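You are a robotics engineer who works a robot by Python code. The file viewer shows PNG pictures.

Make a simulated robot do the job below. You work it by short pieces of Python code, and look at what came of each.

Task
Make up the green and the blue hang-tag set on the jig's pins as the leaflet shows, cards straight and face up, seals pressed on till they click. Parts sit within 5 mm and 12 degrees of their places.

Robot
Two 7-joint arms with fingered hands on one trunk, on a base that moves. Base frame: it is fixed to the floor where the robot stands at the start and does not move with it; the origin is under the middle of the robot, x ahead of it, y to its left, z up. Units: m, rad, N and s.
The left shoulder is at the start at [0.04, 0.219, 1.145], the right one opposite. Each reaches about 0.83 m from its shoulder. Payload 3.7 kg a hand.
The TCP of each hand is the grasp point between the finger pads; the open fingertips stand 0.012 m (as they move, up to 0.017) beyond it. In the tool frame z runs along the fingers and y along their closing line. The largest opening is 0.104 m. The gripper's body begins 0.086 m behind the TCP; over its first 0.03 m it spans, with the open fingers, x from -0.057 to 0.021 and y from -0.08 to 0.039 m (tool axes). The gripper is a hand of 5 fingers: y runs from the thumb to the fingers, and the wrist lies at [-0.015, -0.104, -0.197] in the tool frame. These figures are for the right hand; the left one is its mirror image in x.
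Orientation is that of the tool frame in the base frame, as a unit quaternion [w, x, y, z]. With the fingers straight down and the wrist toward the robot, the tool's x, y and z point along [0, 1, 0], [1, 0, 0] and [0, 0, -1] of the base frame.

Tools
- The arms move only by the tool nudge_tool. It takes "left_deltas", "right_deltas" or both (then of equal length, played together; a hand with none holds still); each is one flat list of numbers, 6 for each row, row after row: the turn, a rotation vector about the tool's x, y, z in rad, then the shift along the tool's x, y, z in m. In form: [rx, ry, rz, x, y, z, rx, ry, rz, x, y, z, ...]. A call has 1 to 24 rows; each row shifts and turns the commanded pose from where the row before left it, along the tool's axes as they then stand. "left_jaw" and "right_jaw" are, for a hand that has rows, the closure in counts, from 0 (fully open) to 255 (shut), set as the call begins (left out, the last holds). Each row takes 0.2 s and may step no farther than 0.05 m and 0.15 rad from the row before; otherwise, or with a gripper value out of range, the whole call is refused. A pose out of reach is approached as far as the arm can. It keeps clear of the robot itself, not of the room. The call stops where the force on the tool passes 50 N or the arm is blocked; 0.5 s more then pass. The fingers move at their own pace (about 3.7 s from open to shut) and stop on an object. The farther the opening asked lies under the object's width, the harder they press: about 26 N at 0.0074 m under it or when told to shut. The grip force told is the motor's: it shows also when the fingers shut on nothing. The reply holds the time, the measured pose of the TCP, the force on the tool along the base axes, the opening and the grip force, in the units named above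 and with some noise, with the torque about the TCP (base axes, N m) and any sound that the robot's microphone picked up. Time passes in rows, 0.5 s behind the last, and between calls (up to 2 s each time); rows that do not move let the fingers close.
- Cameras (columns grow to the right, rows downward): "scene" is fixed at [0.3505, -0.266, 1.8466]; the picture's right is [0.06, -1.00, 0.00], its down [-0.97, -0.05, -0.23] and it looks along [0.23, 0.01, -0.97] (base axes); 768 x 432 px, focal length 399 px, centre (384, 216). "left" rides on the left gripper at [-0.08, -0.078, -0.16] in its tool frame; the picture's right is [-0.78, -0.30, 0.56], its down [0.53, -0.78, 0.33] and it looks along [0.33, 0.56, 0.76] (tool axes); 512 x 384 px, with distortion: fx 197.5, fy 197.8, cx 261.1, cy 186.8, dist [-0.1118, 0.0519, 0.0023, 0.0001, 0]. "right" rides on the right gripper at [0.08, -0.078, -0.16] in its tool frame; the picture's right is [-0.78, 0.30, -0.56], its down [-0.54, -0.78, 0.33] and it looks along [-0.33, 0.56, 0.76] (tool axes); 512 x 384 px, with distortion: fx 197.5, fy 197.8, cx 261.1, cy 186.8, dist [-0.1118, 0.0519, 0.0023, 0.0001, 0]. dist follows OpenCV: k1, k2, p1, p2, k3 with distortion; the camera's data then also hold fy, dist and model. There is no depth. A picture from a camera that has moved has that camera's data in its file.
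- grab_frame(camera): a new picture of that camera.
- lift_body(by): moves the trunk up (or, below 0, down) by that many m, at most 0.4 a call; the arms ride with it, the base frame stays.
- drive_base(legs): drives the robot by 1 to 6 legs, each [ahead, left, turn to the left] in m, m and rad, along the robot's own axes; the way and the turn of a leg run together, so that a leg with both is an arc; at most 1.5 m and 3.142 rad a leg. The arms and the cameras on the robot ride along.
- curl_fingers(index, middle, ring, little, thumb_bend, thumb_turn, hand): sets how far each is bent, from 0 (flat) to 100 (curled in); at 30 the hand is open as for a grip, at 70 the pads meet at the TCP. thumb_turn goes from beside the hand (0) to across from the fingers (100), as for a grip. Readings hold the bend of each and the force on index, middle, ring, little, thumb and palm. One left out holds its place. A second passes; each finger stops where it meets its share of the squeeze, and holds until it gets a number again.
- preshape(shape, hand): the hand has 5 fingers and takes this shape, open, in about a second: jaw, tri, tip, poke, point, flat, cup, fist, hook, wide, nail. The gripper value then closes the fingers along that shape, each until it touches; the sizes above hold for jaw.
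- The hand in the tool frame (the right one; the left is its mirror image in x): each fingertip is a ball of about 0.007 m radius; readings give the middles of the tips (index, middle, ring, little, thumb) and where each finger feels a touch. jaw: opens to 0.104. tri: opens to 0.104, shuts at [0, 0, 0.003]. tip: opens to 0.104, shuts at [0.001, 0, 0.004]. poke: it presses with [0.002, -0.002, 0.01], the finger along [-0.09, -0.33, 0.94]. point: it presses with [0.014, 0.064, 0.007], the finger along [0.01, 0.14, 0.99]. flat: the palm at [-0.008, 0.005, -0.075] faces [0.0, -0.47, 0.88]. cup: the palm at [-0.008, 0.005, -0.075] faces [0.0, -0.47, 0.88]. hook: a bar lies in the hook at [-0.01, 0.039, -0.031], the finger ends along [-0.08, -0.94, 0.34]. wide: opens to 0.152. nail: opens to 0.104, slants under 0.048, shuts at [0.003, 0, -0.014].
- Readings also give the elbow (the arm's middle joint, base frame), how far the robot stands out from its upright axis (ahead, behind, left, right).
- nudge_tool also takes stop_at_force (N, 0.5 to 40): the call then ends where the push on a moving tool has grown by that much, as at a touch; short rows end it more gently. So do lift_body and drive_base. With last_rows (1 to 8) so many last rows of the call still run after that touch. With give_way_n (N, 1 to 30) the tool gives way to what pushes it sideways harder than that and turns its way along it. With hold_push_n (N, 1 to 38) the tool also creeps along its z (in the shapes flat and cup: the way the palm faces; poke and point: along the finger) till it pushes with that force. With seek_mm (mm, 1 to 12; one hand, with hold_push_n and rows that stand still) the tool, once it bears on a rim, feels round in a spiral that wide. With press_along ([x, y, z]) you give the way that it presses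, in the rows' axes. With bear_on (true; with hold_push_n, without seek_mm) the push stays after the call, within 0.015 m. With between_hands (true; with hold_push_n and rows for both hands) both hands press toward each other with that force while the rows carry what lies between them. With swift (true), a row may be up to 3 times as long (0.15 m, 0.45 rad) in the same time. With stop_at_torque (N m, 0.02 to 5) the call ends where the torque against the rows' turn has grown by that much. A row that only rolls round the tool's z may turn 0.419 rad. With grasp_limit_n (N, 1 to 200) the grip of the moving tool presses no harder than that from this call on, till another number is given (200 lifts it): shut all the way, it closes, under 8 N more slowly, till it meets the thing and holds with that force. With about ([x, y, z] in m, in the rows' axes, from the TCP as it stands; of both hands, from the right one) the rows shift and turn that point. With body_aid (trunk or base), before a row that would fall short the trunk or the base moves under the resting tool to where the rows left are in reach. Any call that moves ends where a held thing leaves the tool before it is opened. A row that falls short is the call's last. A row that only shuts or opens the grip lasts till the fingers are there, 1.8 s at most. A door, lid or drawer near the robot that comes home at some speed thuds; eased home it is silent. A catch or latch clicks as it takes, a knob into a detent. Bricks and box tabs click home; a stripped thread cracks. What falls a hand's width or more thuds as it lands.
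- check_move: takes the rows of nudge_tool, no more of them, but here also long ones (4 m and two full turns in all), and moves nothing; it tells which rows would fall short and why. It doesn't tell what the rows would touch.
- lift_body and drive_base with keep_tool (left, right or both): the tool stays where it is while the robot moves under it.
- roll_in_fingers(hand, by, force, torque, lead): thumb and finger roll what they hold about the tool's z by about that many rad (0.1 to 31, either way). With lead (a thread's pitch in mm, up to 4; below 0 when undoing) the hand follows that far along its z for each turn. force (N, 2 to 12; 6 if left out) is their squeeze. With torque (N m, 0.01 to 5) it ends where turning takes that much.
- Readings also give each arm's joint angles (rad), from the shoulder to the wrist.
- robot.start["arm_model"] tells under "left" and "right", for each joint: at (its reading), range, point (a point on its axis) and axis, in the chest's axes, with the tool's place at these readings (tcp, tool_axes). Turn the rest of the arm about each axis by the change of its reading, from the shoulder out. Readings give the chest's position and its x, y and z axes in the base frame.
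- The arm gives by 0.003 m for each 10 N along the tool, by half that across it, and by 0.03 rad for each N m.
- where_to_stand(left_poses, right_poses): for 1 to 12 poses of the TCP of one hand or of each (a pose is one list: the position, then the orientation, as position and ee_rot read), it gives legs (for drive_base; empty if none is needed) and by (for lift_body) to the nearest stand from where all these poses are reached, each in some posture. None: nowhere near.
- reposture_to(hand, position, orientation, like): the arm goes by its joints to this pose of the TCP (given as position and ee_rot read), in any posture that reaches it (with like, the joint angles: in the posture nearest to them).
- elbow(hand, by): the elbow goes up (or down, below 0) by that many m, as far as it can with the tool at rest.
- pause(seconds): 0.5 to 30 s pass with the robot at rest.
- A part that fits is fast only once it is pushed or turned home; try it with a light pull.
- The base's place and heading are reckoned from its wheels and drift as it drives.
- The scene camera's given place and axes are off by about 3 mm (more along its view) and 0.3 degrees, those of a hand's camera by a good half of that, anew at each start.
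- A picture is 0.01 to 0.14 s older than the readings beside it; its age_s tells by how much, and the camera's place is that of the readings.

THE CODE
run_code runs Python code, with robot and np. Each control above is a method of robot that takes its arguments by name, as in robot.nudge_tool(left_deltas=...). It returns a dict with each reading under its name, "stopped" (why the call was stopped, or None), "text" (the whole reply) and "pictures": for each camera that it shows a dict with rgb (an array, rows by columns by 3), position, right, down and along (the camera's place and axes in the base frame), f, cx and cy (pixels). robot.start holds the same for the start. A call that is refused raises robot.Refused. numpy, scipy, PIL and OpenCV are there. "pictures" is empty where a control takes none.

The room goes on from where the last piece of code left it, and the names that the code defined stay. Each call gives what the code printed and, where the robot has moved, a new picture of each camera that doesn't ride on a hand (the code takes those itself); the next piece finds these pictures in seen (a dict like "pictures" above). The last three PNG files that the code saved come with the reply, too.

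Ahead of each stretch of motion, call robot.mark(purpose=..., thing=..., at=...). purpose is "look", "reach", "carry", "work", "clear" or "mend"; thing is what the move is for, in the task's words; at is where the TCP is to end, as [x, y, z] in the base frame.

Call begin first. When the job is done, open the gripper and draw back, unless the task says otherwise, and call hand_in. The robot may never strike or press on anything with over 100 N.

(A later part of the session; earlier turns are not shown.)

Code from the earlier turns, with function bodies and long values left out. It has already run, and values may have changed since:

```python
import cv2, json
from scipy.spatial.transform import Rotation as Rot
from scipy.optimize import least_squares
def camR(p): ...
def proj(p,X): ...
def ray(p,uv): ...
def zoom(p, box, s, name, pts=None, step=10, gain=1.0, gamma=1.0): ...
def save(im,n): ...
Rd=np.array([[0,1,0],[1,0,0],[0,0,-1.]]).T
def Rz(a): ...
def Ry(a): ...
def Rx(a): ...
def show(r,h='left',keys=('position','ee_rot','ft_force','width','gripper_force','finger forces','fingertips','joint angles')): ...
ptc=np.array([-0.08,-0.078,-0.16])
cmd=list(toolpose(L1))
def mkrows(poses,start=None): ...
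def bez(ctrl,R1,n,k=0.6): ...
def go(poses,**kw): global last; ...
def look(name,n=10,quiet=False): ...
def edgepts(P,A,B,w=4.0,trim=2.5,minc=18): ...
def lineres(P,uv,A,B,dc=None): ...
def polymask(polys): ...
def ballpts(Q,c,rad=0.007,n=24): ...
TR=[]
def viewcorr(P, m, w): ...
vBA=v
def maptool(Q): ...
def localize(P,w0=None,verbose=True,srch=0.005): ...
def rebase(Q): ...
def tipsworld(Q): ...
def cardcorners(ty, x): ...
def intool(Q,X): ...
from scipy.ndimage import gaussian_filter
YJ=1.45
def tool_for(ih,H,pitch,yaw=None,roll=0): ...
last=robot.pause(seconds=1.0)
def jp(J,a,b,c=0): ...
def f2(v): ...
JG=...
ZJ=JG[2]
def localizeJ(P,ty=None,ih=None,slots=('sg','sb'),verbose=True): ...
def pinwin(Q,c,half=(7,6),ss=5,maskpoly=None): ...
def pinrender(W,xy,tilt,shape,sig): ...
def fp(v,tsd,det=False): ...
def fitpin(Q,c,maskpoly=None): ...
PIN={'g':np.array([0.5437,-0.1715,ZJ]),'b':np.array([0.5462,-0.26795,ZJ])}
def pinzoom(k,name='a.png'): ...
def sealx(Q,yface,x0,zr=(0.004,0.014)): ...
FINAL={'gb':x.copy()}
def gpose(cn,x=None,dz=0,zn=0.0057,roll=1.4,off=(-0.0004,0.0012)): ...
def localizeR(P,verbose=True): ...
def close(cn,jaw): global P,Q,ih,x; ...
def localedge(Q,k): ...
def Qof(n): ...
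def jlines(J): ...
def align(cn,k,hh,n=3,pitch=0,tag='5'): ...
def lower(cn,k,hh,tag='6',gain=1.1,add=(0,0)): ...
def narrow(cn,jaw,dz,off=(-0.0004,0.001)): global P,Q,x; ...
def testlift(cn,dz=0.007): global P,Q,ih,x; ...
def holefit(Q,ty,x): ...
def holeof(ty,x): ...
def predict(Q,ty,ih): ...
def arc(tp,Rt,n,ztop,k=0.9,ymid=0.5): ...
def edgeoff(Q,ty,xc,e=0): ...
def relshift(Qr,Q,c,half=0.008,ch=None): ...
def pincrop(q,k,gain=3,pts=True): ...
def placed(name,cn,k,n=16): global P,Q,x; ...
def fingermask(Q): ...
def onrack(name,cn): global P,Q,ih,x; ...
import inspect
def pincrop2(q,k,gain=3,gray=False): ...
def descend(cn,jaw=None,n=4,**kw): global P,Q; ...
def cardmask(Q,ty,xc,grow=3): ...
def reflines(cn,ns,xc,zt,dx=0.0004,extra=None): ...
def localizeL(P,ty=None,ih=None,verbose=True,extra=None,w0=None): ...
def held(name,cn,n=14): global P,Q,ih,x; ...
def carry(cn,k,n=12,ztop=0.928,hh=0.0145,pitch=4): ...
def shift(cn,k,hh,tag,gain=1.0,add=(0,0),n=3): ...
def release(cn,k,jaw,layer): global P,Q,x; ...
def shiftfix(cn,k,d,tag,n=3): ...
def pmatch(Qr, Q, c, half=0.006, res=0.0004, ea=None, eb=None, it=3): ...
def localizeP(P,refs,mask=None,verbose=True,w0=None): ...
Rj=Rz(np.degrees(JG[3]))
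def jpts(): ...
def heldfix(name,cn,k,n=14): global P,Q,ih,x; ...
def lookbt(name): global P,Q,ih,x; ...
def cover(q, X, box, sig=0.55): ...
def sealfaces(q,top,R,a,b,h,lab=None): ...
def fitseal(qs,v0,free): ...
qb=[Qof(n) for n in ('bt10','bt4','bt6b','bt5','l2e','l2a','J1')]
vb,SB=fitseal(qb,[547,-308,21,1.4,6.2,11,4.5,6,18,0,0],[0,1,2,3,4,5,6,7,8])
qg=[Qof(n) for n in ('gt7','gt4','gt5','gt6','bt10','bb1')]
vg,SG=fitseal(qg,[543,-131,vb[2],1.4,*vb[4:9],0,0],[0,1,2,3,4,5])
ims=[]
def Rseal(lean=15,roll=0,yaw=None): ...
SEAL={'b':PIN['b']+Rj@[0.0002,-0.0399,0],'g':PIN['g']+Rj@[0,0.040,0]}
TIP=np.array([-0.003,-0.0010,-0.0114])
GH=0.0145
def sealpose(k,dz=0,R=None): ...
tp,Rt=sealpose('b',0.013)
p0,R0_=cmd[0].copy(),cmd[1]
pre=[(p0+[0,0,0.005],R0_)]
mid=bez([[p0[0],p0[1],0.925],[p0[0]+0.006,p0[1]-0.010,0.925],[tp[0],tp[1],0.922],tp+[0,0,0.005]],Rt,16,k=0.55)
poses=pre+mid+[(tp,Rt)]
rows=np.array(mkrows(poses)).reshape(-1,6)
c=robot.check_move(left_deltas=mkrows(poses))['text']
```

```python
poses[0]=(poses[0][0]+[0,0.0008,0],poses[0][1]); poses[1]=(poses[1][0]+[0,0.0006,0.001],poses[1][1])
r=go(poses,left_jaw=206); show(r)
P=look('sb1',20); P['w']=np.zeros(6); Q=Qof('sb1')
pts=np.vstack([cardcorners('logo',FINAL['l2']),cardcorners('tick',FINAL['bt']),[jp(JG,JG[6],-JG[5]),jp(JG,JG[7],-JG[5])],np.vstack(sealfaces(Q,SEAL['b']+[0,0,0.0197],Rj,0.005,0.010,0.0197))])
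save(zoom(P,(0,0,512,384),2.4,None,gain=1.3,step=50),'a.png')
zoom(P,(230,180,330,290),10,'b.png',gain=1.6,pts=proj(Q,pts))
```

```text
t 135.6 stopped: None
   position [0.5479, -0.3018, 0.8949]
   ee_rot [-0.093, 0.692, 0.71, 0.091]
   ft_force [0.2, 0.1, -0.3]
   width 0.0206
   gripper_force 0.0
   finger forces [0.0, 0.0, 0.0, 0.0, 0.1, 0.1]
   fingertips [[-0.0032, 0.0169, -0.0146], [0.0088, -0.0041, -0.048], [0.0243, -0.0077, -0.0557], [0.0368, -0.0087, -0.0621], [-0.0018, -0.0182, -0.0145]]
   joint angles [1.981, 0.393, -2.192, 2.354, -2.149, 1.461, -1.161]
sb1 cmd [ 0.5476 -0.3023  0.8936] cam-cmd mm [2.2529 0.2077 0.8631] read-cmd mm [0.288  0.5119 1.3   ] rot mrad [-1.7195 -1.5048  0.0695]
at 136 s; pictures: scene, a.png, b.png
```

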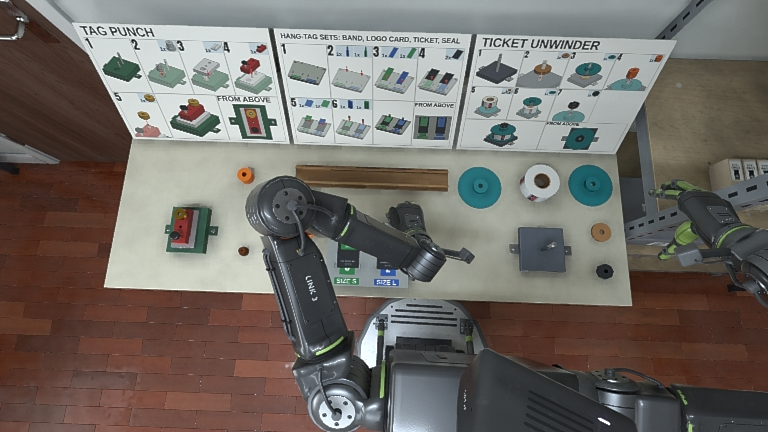

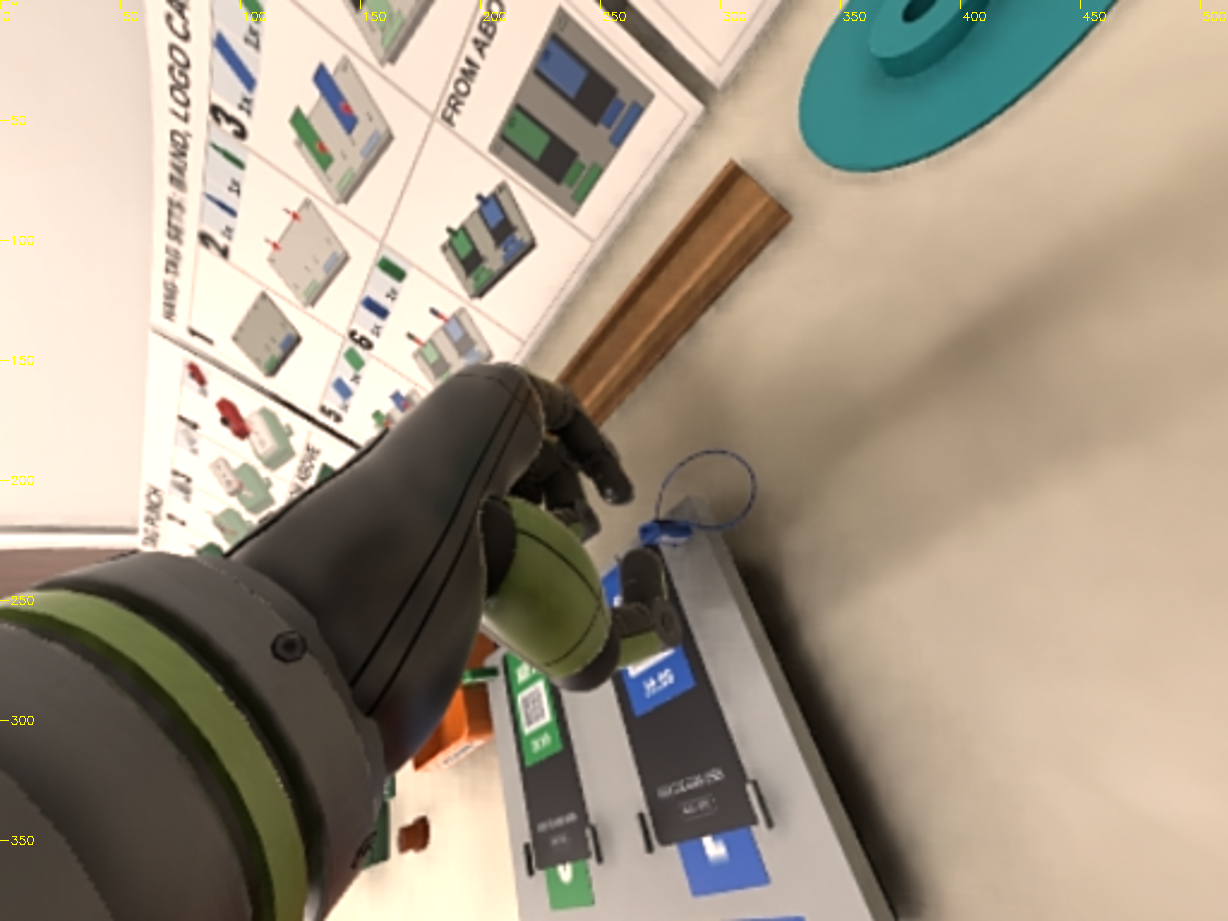

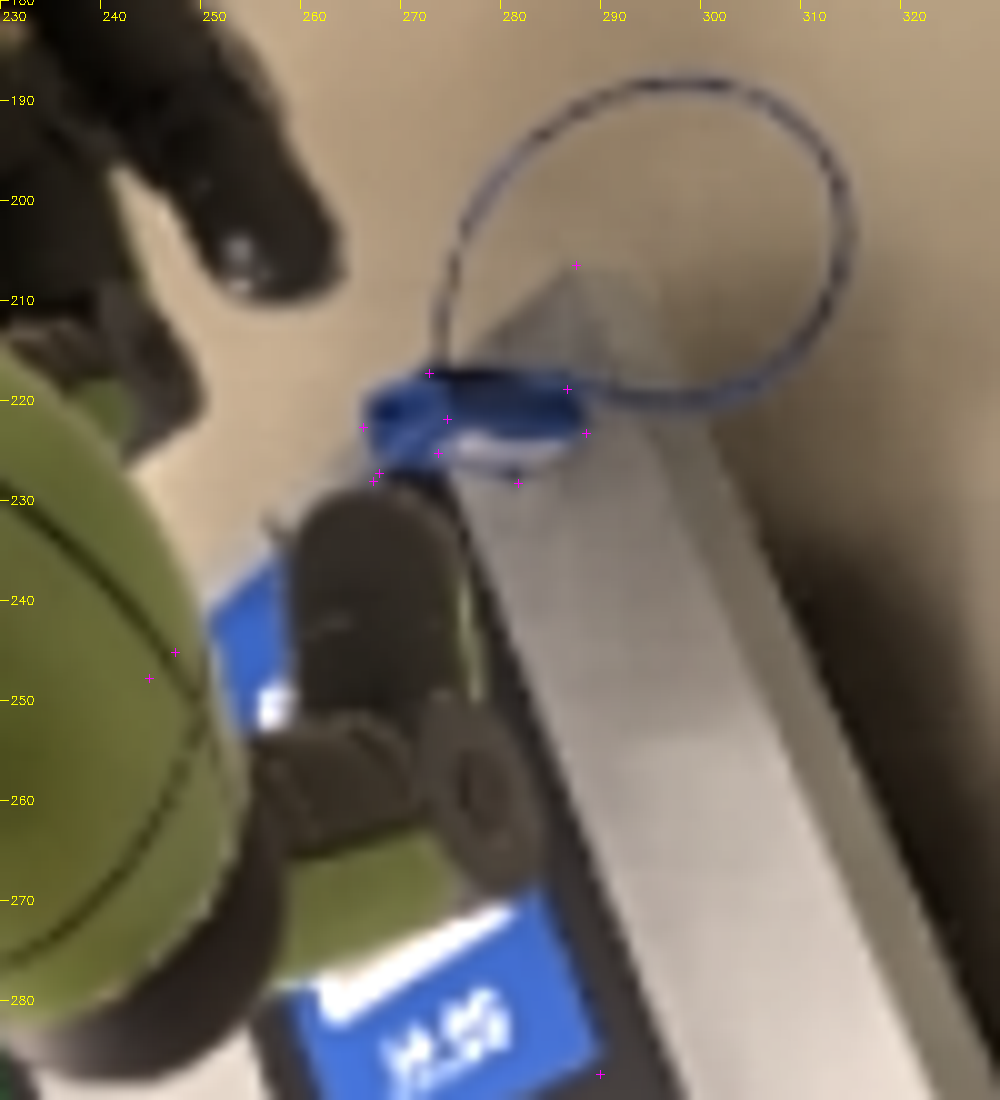

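```python
def smask():
    return cv2.dilate(polymask([[(0,384),(0,238),(92,226),(190,146),(228,146),(252,172),(268,198),(268,216),(277,222),(280,245),(286,258),(284,270),(258,280),(245,290),(228,286),(202,268),(170,312),(160,326),(150,384)]]).astype(np.uint8),np.ones((3,3),np.uint8))>0
SM=smask()
LS={}
for cn,ty,z in(('l1','logo',0.8778),('l2','logo',0.8778),('gt','tick',0.8786),('bt','tick',0.8786)):
    xc=FINAL[cn].copy(); xc[2]=z; xc[3:5]=0
    if ty=='logo': xc[0]+=0.0004
    Cc=cardcorners(ty,xc)
    for e in(1,2,3): LS[cn+'.%d'%e]=(Cc[e],Cc[(e+1)%4])
    if ty=='logo':
        A,B=LS.pop(cn+'.1'); LS[cn+'.1a']=(A,A+(B-A)*0.45); LS[cn+'.1b']=(A+(B-A)*0.45,B)
LS['jfar_b']=(jp(JG,JG[6],-0.055),jp(JG,JG[6],-JG[5])); LS['jfar_g']=(jp(JG,JG[6],JG[5]),jp(JG,JG[6],0.055)); LS['jfar_m']=(jp(JG,JG[6],0.04),jp(JG,JG[6],-0.04)); LS['jright']=(jp(JG,JG[6]-0.03,-JG[5]),jp(JG,-0.11,-JG[5]))
LB={}
def localizeS(P,mask=None,verbose=True,w0=None,setbias=False,lm=True):
    P['hmask']=SM; w=np.zeros(6) if w0 is None else w0.copy(); Xs=np.zeros((0,3));U=np.zeros((0,2))
    if lm:
        localize(P,verbose=False); ids=list(P['obs']); Xs=np.array([TR[i]['Xs'] for i in ids]).reshape(-1,3);U=np.array([P['obs'][i] for i in ids]).reshape(-1,2)
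    for it,ww in enumerate((3,1.8,1.2,1.0)):
        Q=viewcorr(P,vBA[:6],w); P['mask']=Q['mask']=SM if mask is None else SM|mask(Q); O=[]
        for k,(A,B) in LS.items():
            uv=edgepts(Q,A,B,w=ww,minc=12,trim=3.5)
            if len(uv)>5: O.append((k,uv,ray(Q,uv)@camR(Q)))
        def f(w,det=False):
            q=viewcorr(P,vBA[:6],w); rs=[lineres(q,uv,*LS[k],dc)-LB.get(k,0) for k,uv,dc in O]
            if det: return rs
            return np.concatenate([r_/(0.12 if o[0] in LB else 0.3)/np.sqrt(len(r_)/2)*wt for r_,o,wt in zip(rs,O,W1)]+[(proj(q,Xs)-U).ravel()/0.4 if len(U) else [],w/np.array([.0012]*3+[.003]*3)])
        sc=(3,1,0.5,0.5)[it]; W1=[1/np.sqrt(1+(r_.mean()/sc)**2) for r_ in f(w,True)]
        s=least_squares(f,w,x_scale=1e-3); w=s.x
    rs=f(w,True); P['w']=w; Q=viewcorr(P,vBA[:6],w)
    if verbose: print('w',np.round(w*1e3,2),'sd',np.round(np.sqrt(np.diag(np.linalg.inv(s.jac.T@s.jac)))*1e3,2),'lm',len(U),np.round(np.abs(proj(Q,Xs)-U).mean(),2) if len(U) else '',[(o[0],len(r_),float(round(r_.mean(),2))) for r_,o in zip(rs,O)])
    if setbias:
        for r_,o in zip(rs,O): LB[o[0]]=LB.get(o[0],0)+r_.mean()
    return Q
Q=localizeS(P); rebase(Q)
print('seal grip point in tool',intool(Q,SEAL['b']+[0,0,GH])*1e3,'tip point - seal',(cmd[0]+cmd[1]@TIP-SEAL['b'])*1e3)
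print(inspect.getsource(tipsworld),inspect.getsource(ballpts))
tw=tipsworld(Q)
pts=np.vstack([proj(Q,np.vstack(sealfaces(Q,SEAL['b']+[0,0,0.0197],Rj,0.005,0.010,0.0197)+[[jp(JG,JG[6],-JG[5]),PIN['b']+Rj@[0.0122,0,0]]])),ballpts(Q,tw[0],0.007)[::2],ballpts(Q,tw[2],0.008)[::2]])
zoom(P,(240,190,310,260),15,'b.png',gain=1.8,pts=pts)
```

```text
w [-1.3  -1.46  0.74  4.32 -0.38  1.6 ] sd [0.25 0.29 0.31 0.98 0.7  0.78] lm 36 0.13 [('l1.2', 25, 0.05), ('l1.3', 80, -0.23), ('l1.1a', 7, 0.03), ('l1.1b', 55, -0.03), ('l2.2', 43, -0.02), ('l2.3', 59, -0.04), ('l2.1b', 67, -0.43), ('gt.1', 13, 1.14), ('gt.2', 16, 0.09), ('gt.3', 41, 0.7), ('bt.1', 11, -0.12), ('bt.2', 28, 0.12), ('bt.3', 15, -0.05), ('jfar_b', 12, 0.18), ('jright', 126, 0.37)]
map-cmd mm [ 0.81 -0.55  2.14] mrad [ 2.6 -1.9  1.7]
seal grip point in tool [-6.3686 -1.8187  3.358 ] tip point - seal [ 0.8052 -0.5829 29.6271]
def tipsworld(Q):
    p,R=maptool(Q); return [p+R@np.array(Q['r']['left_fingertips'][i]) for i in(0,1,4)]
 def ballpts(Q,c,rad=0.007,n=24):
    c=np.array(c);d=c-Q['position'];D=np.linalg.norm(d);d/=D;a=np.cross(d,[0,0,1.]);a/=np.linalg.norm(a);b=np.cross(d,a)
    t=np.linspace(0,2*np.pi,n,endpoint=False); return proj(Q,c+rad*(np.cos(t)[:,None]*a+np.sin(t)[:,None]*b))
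at 136 s; pictures: b.png
```

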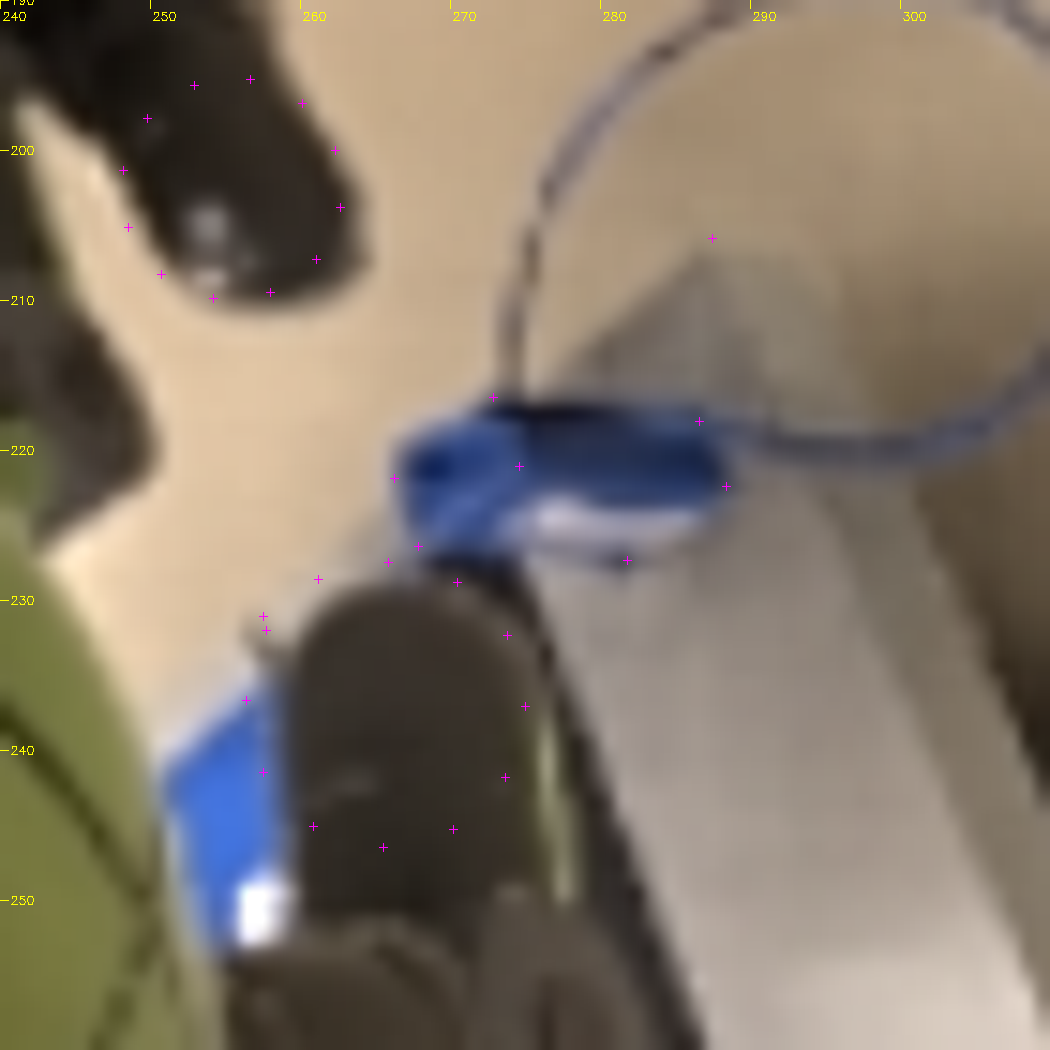

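```python
Q=localizeS(P,setbias=True,verbose=False); QSB=Q
TIP=np.array([-0.0032,-0.0013,-0.0118])
tp,Rt=sealpose('b',0.0003,Rseal(15,0,YJ+1))
r=go(bez([[tp[0],tp[1],cmd[0][2]-0.003],tp],Rt,4,k=0.7),stop_at_force=3,left_jaw=221); show(r,keys=('width','finger forces','fingertips','ft_force'))
P=look('sb2',20,quiet=True); Q=localizeS(P); rebase(Q)
print('tip point - seal',(cmd[0]+cmd[1]@TIP-SEAL['b'])*1e3)
OFF=np.array([0,-0.0008,0.0027])
def tips(): return np.array([cmd[0]+cmd[1]@(np.array(last['left_fingertips'][i])+OFF) for i in(0,4)])
print('tips - seal',((tips()-SEAL['b'])@Rj)*1e3)
zoom(P,(240,190,310,260),15,'b.png',gain=1.8,pts=proj(Q,np.vstack(sealfaces(Q,SEAL['b']+[0,0,0.0197],Rj,0.005,0.010,0.0197))))
```

```text
t 136.9 stopped: None
   width 0.0141
   finger forces [0.1, 0.0, 0.1, 0.0, 0.0, 0.1]
   fingertips [[-0.0032, 0.0138, -0.0138], [0.0092, -0.0046, -0.0466], [0.0243, -0.0077, -0.0557], [0.0368, -0.0087, -0.0621], [-0.0023, -0.015, -0.0143]]
   ft_force [0.0, 0.3, -1.0]
w [-0.05 -0.59 -0.62  2.35 -2.45  1.83] sd [0.11 0.11 0.17 0.59 0.38 0.37] lm 41 0.14 [('l1.2', 25, 0.0), ('l1.3', 78, -0.05), ('l1.1a', 11, -0.01), ('l1.1b', 57, -0.01), ('l2.2', 41, -0.02), ('l2.3', 49, -0.06), ('l2.1b', 79, -0.12), ('gt.1', 20, -0.07), ('gt.2', 16, 0.02), ('gt.3', 42, 0.02), ('bt.1', 7, 0.03), ('bt.2', 28, -0.06), ('bt.3', 7, 0.0), ('jfar_b', 6, -0.07), ('jright', 113, 0.09)]
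map-cmd mm [-1.12 -0.3  -0.66] mrad [-0.4 -0.3  0.6]
tip point - seal [-1.1166 -0.2986 14.1378]
tips - seal [[ 13.1706   0.1848  13.4657]
 [-15.6385   0.37    14.1731]]
at 137 s; pictures: scene, b.png
```

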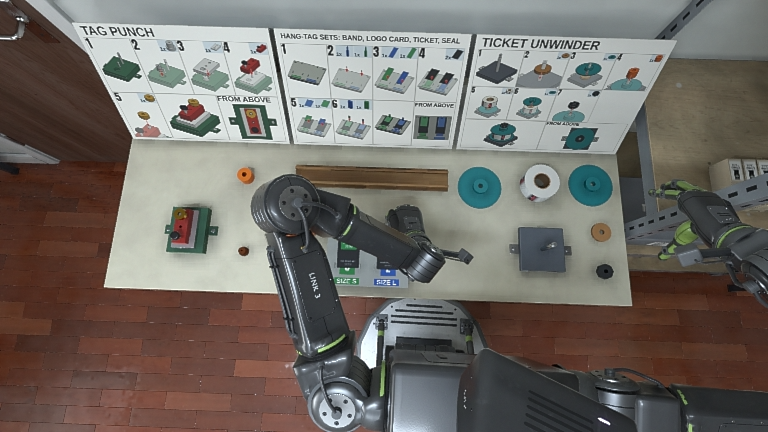

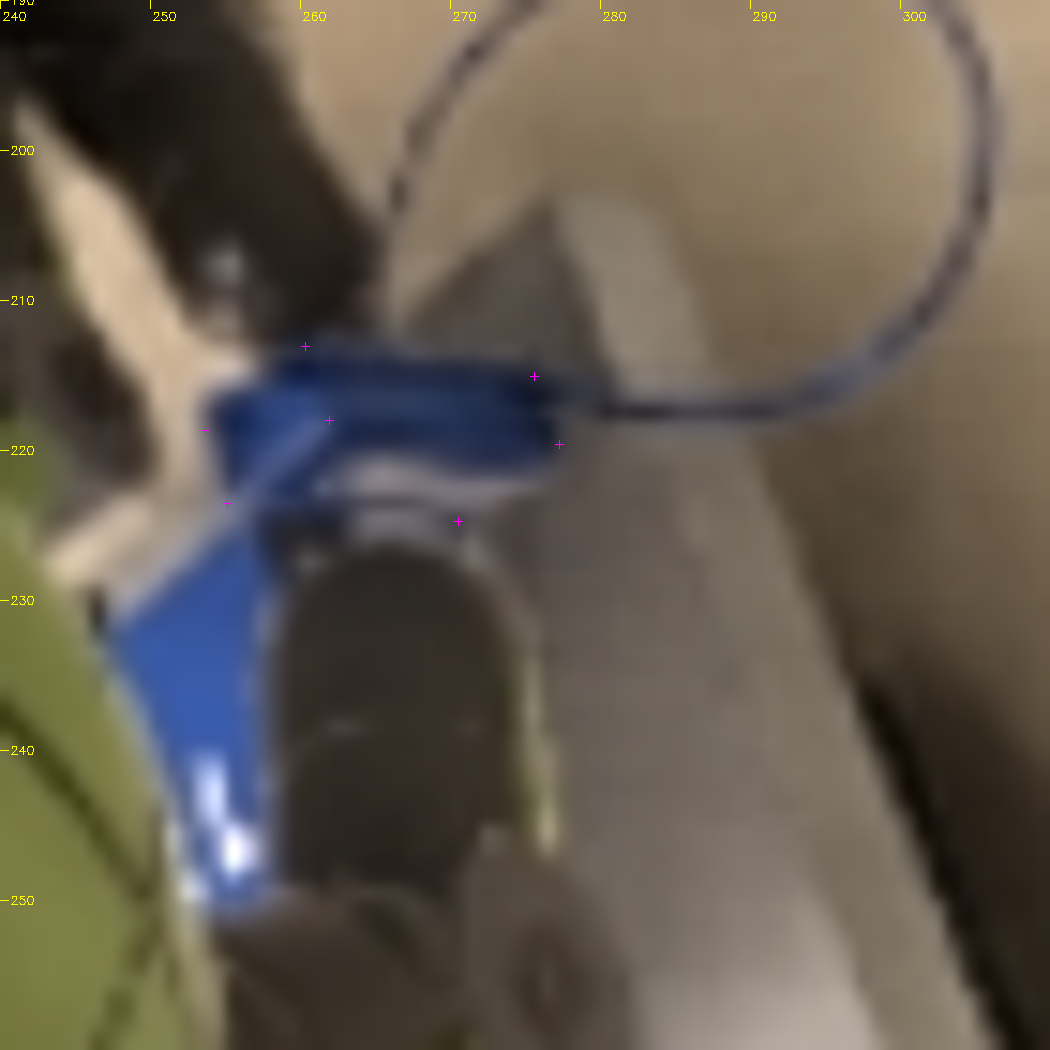

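```python
p1=cmd[0]+[0.0009,0,0]
r=go([(p1,cmd[1])]*4,left_jaw=255,grasp_limit_n=14); show(r,keys=('width','gripper_force','finger forces','fingertips','ft_force','moment'))
P=look('sb3',20,quiet=True); Q=localizeS(P); rebase(Q)
print('tips - seal',((tips()-SEAL['b'])@Rj)*1e3)
zoom(P,(240,190,310,260),15,'b.png',gain=1.8,pts=proj(Q,np.vstack(sealfaces(Q,SEAL['b']+[0,0,0.0197],Rj,0.005,0.010,0.0197))))
```

```text
t 138.8 stopped: None
   width 0.0021
   gripper_force 13.9
   finger forces [11.8, 0.0, 0.0, 0.0, 10.8, 0.0]
   fingertips [[-0.0042, 0.0067, -0.0125], [0.0089, -0.0038, -0.0567], [0.0249, -0.0078, -0.0641], [0.0361, -0.0072, -0.0693], [-0.0022, -0.0096, -0.016]]
   ft_force [1.0, -0.4, 0.2]
   moment [-0.01, 0.01, -0.01]
   left_mean force [1.72, 0.36, 0.44]
   left_touch [[-0.001, 0.0016, -0.0101], None, None, None, [-0.0015, -0.0038, -0.0115]]
   right_mean force [0.27, 0.01, 0.12]
w [-0.19 -1.38  0.55  0.47  0.24  1.18] sd [0.11 0.11 0.17 0.61 0.38 0.38] lm 40 0.15 [('l1.2', 25, 0.01), ('l1.3', 79, -0.04), ('l1.1a', 13, -0.04), ('l1.1b', 57, -0.02), ('l2.2', 43, -0.02), ('l2.3', 49, -0.09), ('l2.1b', 82, -0.07), ('gt.1', 20, -0.07), ('gt.2', 16, 0.04), ('gt.3', 41, -0.09), ('bt.1', 8, 0.02), ('bt.2', 28, 0.02), ('bt.3', 8, 0.01), ('jfar_b', 6, 0.04), ('jright', 119, 0.03)]
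map-cmd mm [ 0.43 -0.64  0.46] mrad [-0.5 -0.7  0.2]
tips - seal [[ 7.3899 -1.2468 12.4215]
 [-8.9308 -0.5351 16.3033]]
at 139 s; pictures: scene, b.png
```

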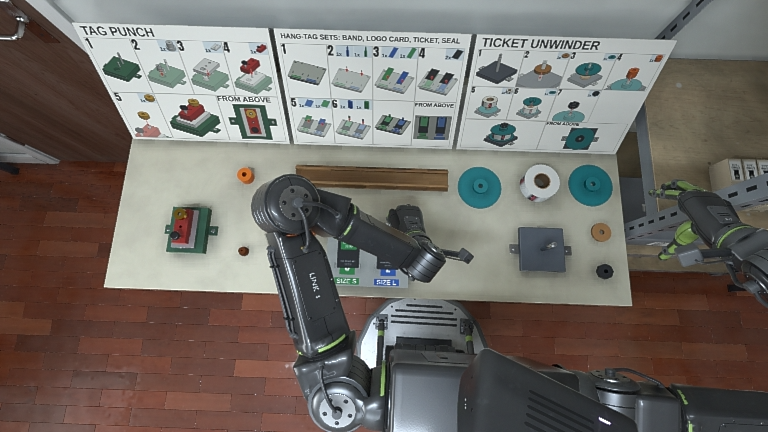

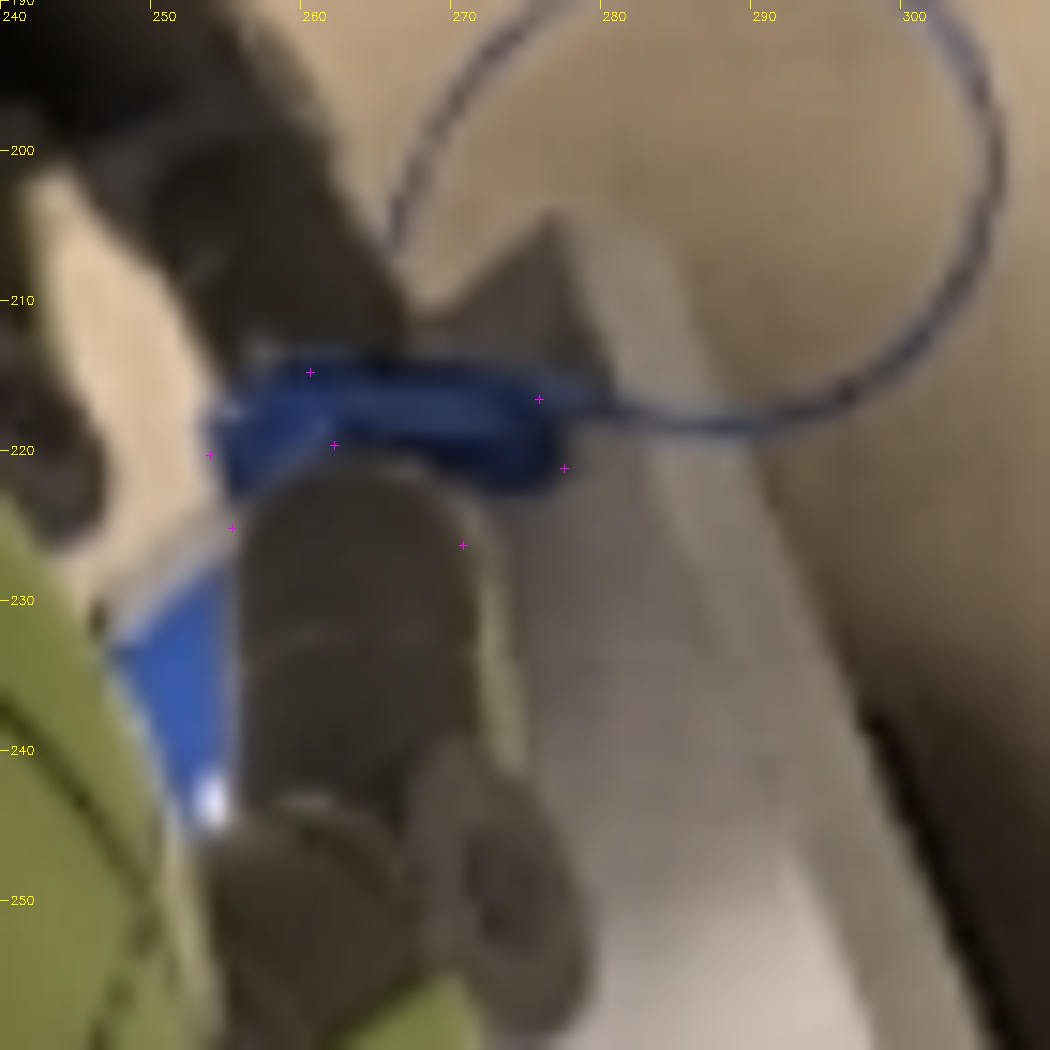

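```python
robot.mark(purpose='carry',thing='blue seal',at=[float(v) for v in cmd[0]+PIN['b']-SEAL['b']+[0,0,0.014]])
r=go(bez([cmd[0]+[-0.0003,0.0005,0.020]],cmd[1],5,k=0.7),stop_at_force=10); show(r,keys=('width','gripper_force','finger forces','fingertips','ft_force'))
P=look('sb4',24,quiet=True); Q=localizeS(P); rebase(Q)
print('tips - seal',((tips()-SEAL['b'])@Rj)*1e3)
zoom(P,(240,190,310,260),15,'b.png',gain=1.8,pts=proj(Q,np.vstack(sealfaces(Q,SEAL['b']+[0,0,0.0197],Rj,0.005,0.010,0.0197))))
```

```text
t 140.2 stopped: None
   width 0.0021
   gripper_force 14.5
   finger forces [10.2, 0.1, 0.0, 0.1, 10.3, 0.1]
   fingertips [[-0.004, 0.0054, -0.0137], [0.0085, -0.003, -0.0591], [0.0249, -0.0051, -0.0652], [0.0374, -0.0061, -0.0702], [-0.0036, -0.0103, -0.0158]]
   ft_force [-0.2, -0.5, -0.2]
   left_touch [[-0.0019, 0.0008, -0.0116], None, None, None, [-0.0011, -0.0047, -0.0134]]
w [-0.13  0.18  0.35 -0.51 -0.52 -0.97] sd [0.12 0.12 0.2  0.69 0.43 0.4 ] lm 37 0.13 [('l1.2', 24, 0.05), ('l1.3', 76, -0.02), ('l1.1b', 53, -0.02), ('l2.2', 42, 0.01), ('l2.3', 54, -0.02), ('l2.1a', 37, -0.08), ('l2.1b', 63, 0.05), ('gt.1', 9, 0.0), ('gt.2', 16, -0.02), ('gt.3', 39, -0.07), ('bt.1', 13, -0.04), ('bt.2', 28, -0.01), ('bt.3', 13, -0.01), ('jfar_b', 12, 0.02), ('jright', 123, -0.03)]
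map-cmd mm [-0.64  1.22 -1.16] mrad [-0.8  1.  -0.4]
tips - seal [[  5.1981   0.3567  32.4714]
 [-10.496   -0.0959  34.6048]]
at 141 s; pictures: scene, b.png
```

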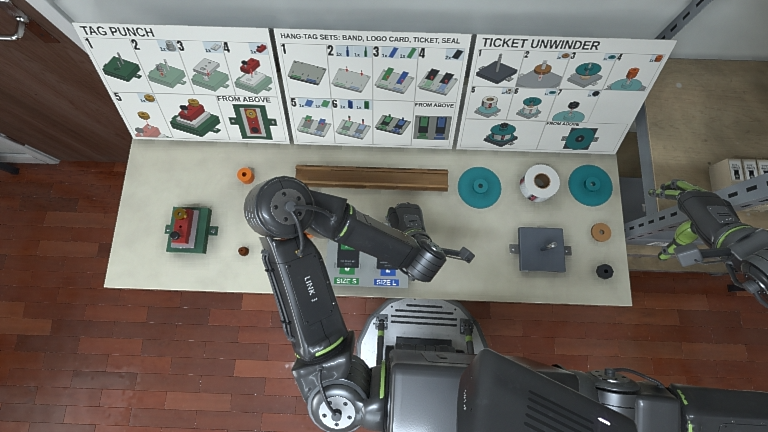

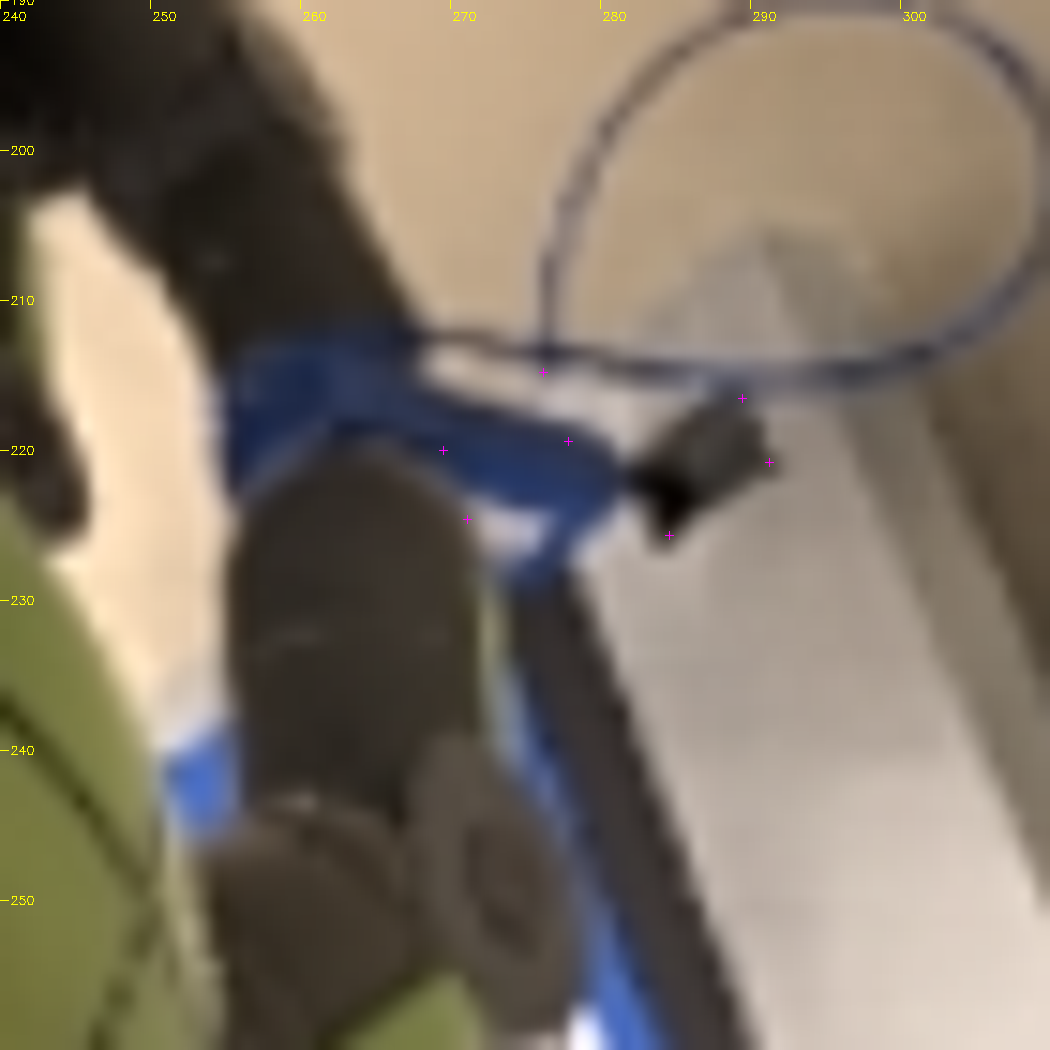

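```python
def drawseal(q,top,R,a,b,h,lab,box,s,gain=2.2,gamma=0.8,lines=True,extra=None):
    im=zoom(q,box,s,None,gain=gain,gamma=gamma,step=5,pts=extra).copy()
    if lines:
        for F in sealfaces(q,top,R,a,b,h,lab):
            cv2.polylines(im,[np.round((proj(q,F)-box[:2])*s).astype(np.int32)],True,(255,255,0),1)
    return im
# luminance based size check on the upright seal
ims=[]
for n in ('sb1','sb2','bt10','bt4'):
    q=Qof(n); top=SEAL['b']+[0,0,0.0197]; u=proj(q,top-[0,0,0.01])[0].astype(int); box=(u[0]-17,u[1]-13,u[0]+17,u[1]+13)
    ims.append(drawseal(q,top,Rj,0.005,0.010,0.0197,[0.0044,0.004,0.0195],box,22))
save(np.vstack([np.hstack(ims[:2]),np.hstack(ims[2:])]),'a.png')
box=(248,206,296,234); qg_=dict(Q); qg_['rgbf']=np.repeat((Q['rgbf']@[0.299,0.587,0.114])[...,None],3,2)
save(np.vstack([zoom(Q,box,22,None,gain=2.2,gamma=0.7,step=5),zoom(qg_,box,22,None,gain=2.5,gamma=0.7,step=5)]),'b.png')
```

```text
at 141 s; pictures: a.png, b.png
```

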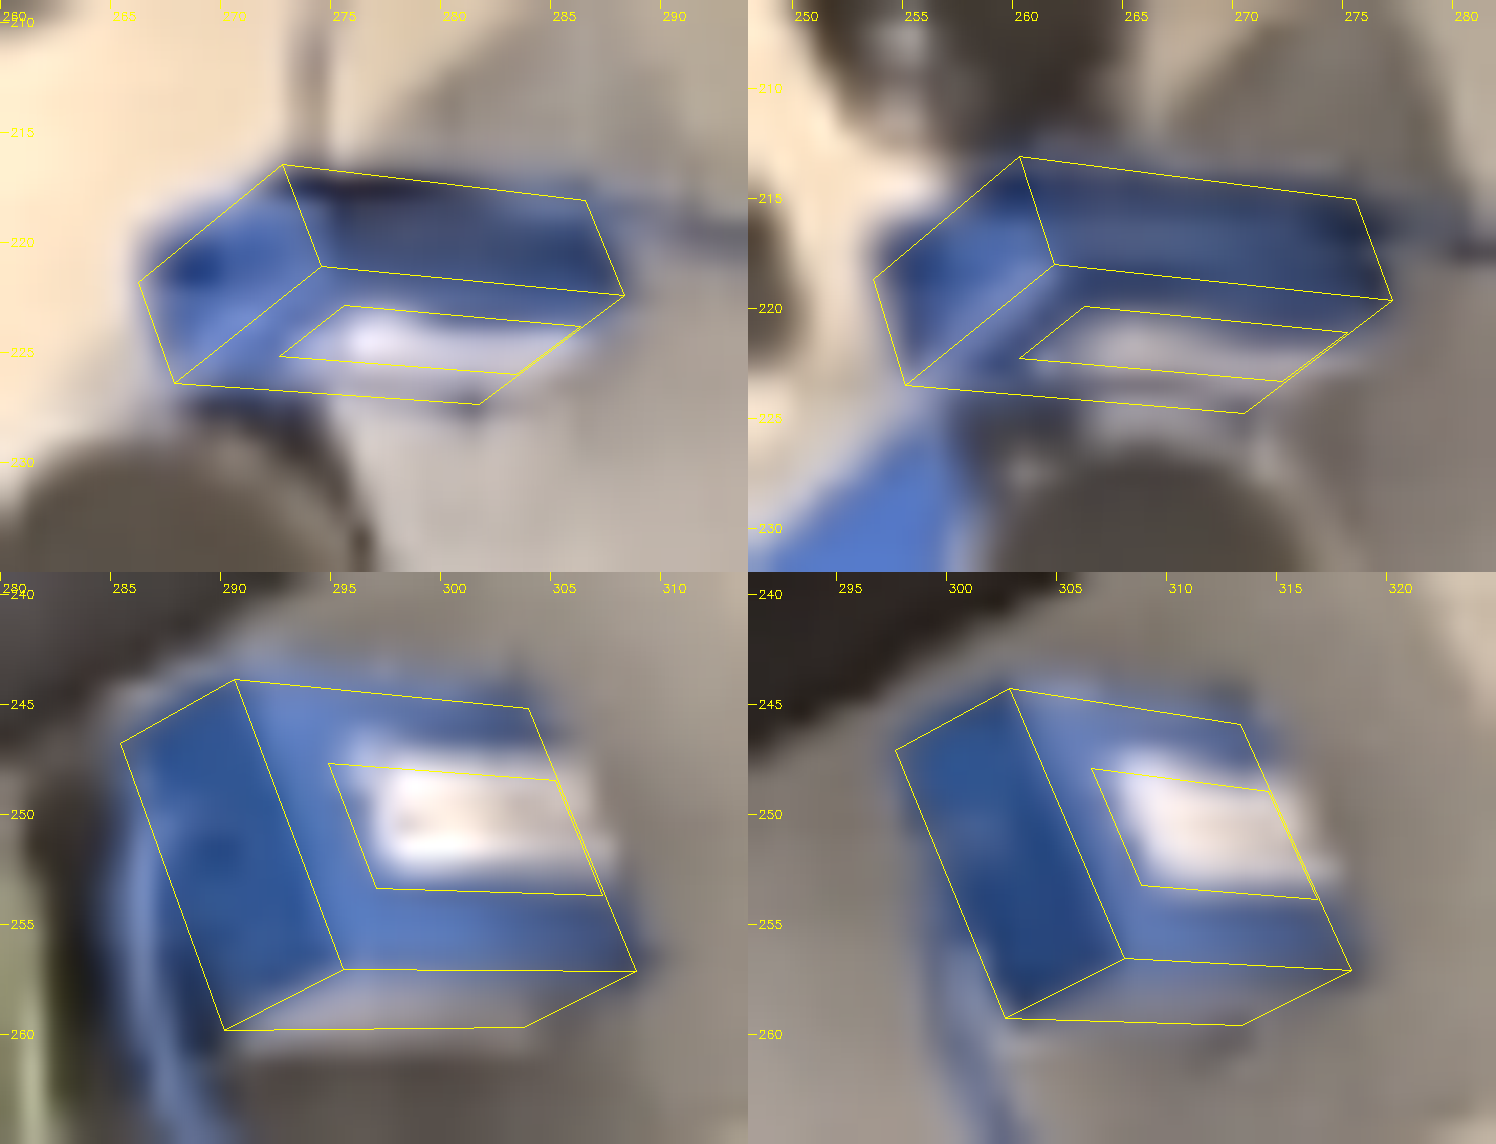

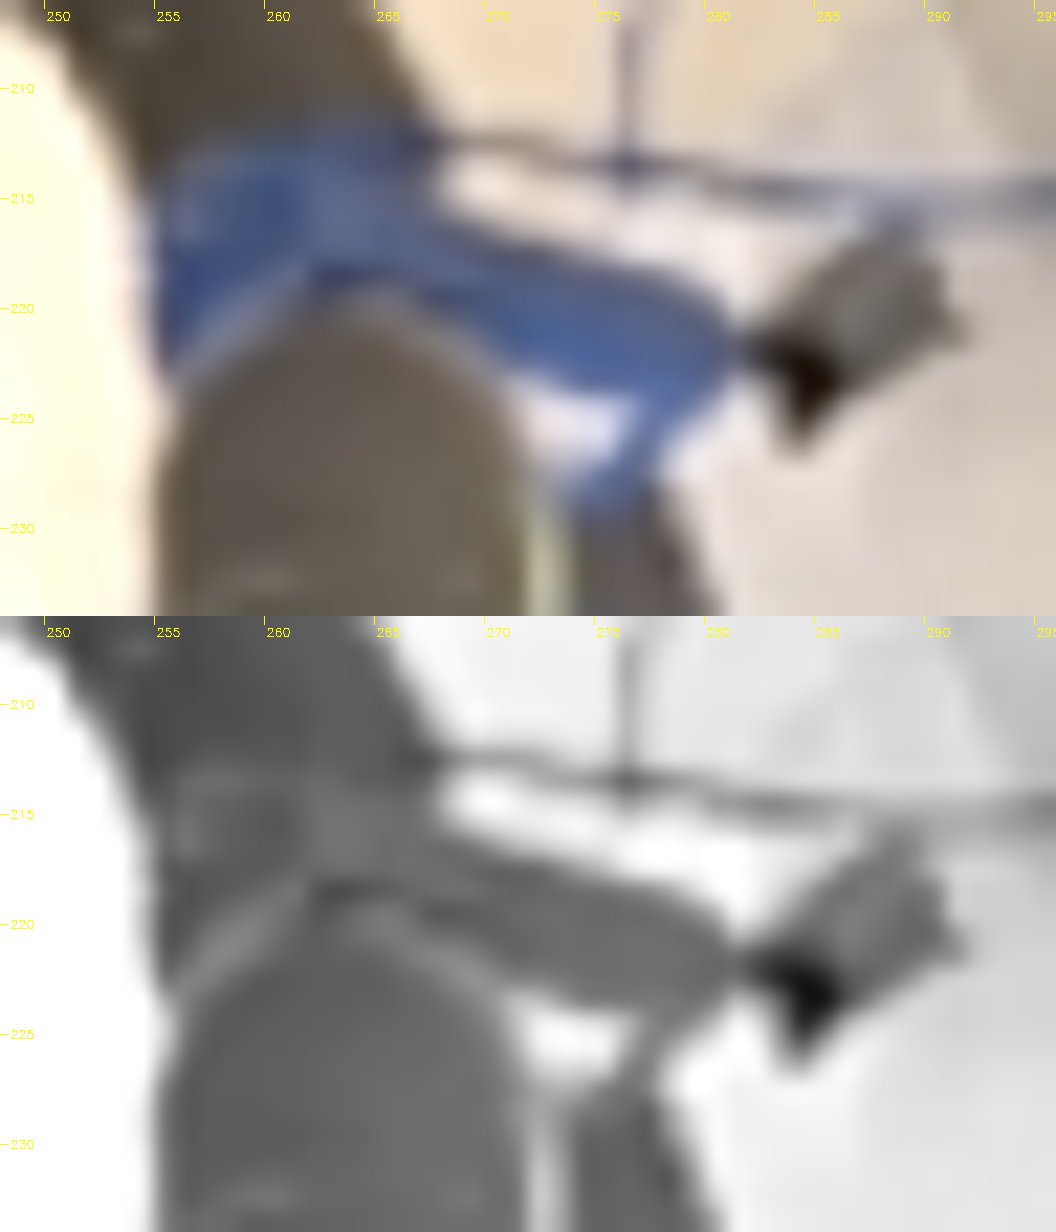

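```python
SA,SBW=0.0051,0.0101
def sealedges(top,R,L):
    W=lambda *p:top+R@np.array(p); a,b=SA/2,SBW/2
    return dict(E1=(W(a,-b,0),W(a,-b,-L)),E2=(W(a,-b,-L),W(-a,-b,-L)),E3=(W(-a,-b,-L),W(-a,b,-L)),TN=(W(-a,-b,0),W(-a,b,0)),TL=(W(a,b,0),W(-a,b,0)),V=(W(-a,-b,0),W(-a,-b,-L)),TR=(W(a,-b,0),W(-a,-b,0)),E5=(W(-a,b,0),W(-a,b,-L)))
def fitheld(Q,obs,top0,L0=24.5,sL=1.5,srx=3):
    p,Rt=maptool(Q); t=Q['r']['left_touch']; mid=p+Rt@((np.array(t[0])+np.array(t[4]))/2+OFF); t0=p+Rt@top0
    def mk(v): return t0+v[:3]*1e-3,Rz(YJ+v[5])@Ry(v[4])@Rx(v[3]),v[6]*1e-3
    def f(v):
        top,R,L=mk(v); E=sealedges(top,R,L)
        return np.concatenate([lineres(Q,np.array(u,float),*E[k])/0.3 for k,u in obs.items()]+[v[:3]/[2,0.8,0.7],[v[3]/srx,v[5]/3,(v[6]-L0)/sL,(mid-top)@R[:,0]/0.0006]])
    s=least_squares(f,np.array([0,0,0,0,8,0,L0],float)); top,R,L=mk(s.x); C=np.linalg.inv(s.jac.T@s.jac)
    bot=lambda v:(lambda m:m[0]-m[1][:,2]*m[2])(mk(v)); Jb=np.stack([(bot(s.x+e_*1e-3)-bot(s.x))/1e-3 for e_ in np.eye(7)],1)
    print('v',np.round(s.x,2),'sd',np.round(np.sqrt(np.diag(C)),2),'res',np.round(s.fun,1),'bottom sd',np.sqrt(np.diag(Jb@C@Jb.T))*1e3)
    return top,R,L
top0=intool(Qof('sb3'),SEAL['b']+[0.0010,0.0001,0.0197]); print(top0*1e3)
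obs=dict(E1=[(269,215.9),(273,217.2),(278,218.6)],E2=[(280.8,220.4)],E3=[(280.3,223.9),(278.4,225.8)],TN=[(257,222.3),(261.5,218.6)],TL=[(254.7,218.5),(255.3,221)])
top,Rs,Ls_=fitheld(Q,obs,top0+[0,0,-0.0003])
print('bottom - pocket',(top-Rs[:,2]*Ls_-SEAL['b'])*1e3)
save(drawseal(Q,top,Rs,SA,SBW,Ls_,[0.0044,0.0045,0.0215],(248,206,296,234),24),'a.png')
ihs=(intool(Q,top-Rs[:,2]*Ls_),maptool(Q)[1].T@Rs); print(ihs[0]*1e3)
tp,Rt=tool_for(ihs,PIN['b']+[0,0,0.014],0)
print(tp,np.degrees(Rot.from_matrix(Rt@cmd[1].T).as_rotvec()))
print(robot.check_move(left_deltas=mkrows([(tp,Rt),(tp-[0,0,0.014],Rt)]))['text'])
tg=tp+PIN['g']-PIN['b']
print(robot.check_move(left_deltas=mkrows([(tp,Rt),(tg,Rt),(tg-[0,0,0.014],Rt),(tg+[0,0.04,0],Rt),(tg+[0,0.04,-0.02],Rt)]))['text'])
```

```text
[ -0.9233  -0.4538 -16.465 ]
v [-0.21 -0.87 -0.11 -2.31 11.16  0.21 22.55] sd [0.31 0.49 0.45 2.1  1.38 2.3  0.56] res [ 0.3  0.7  0.5 -1.   1.3  0.3  0.7  0.  -0.1 -1.  -0.1 -1.1 -0.2 -0.8  0.1 -1.3 -1.2] bottom sd [0.4611 0.7062 0.8147]
bottom - pocket [-4.4614 -0.1473 16.6253]
[-8.2805 -5.0664  4.2592]
[ 0.5491 -0.2615  0.8977] [  2.6003 -11.0896  -0.4322]
every row is in reach
left fingertips at the last pose, as now bent (base frame): [[0.553, -0.269, 0.897], [0.536, -0.27, 0.941], [0.531, -0.257, 0.952], [0.528, -0.248, 0.96], [0.538, -0.27, 0.897]]
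left hand would fall short: row 2, 3, 4, 5 (row 2: joint 4 at its end (1 is at the shoulder); short by 0.081 m and 0.0 rad; the last pose is in reach with the trunk moved by 0.05 m; with body_aid the robot looks for a place from which the rows are in reach)
left fingertips at the last pose, as now bent (base frame): [[0.551, -0.133, 0.891], [0.534, -0.134, 0.935], [0.529, -0.121, 0.945], [0.526, -0.111, 0.954], [0.536, -0.133, 0.891]]
at 141 s; pictures: scene, a.png
```

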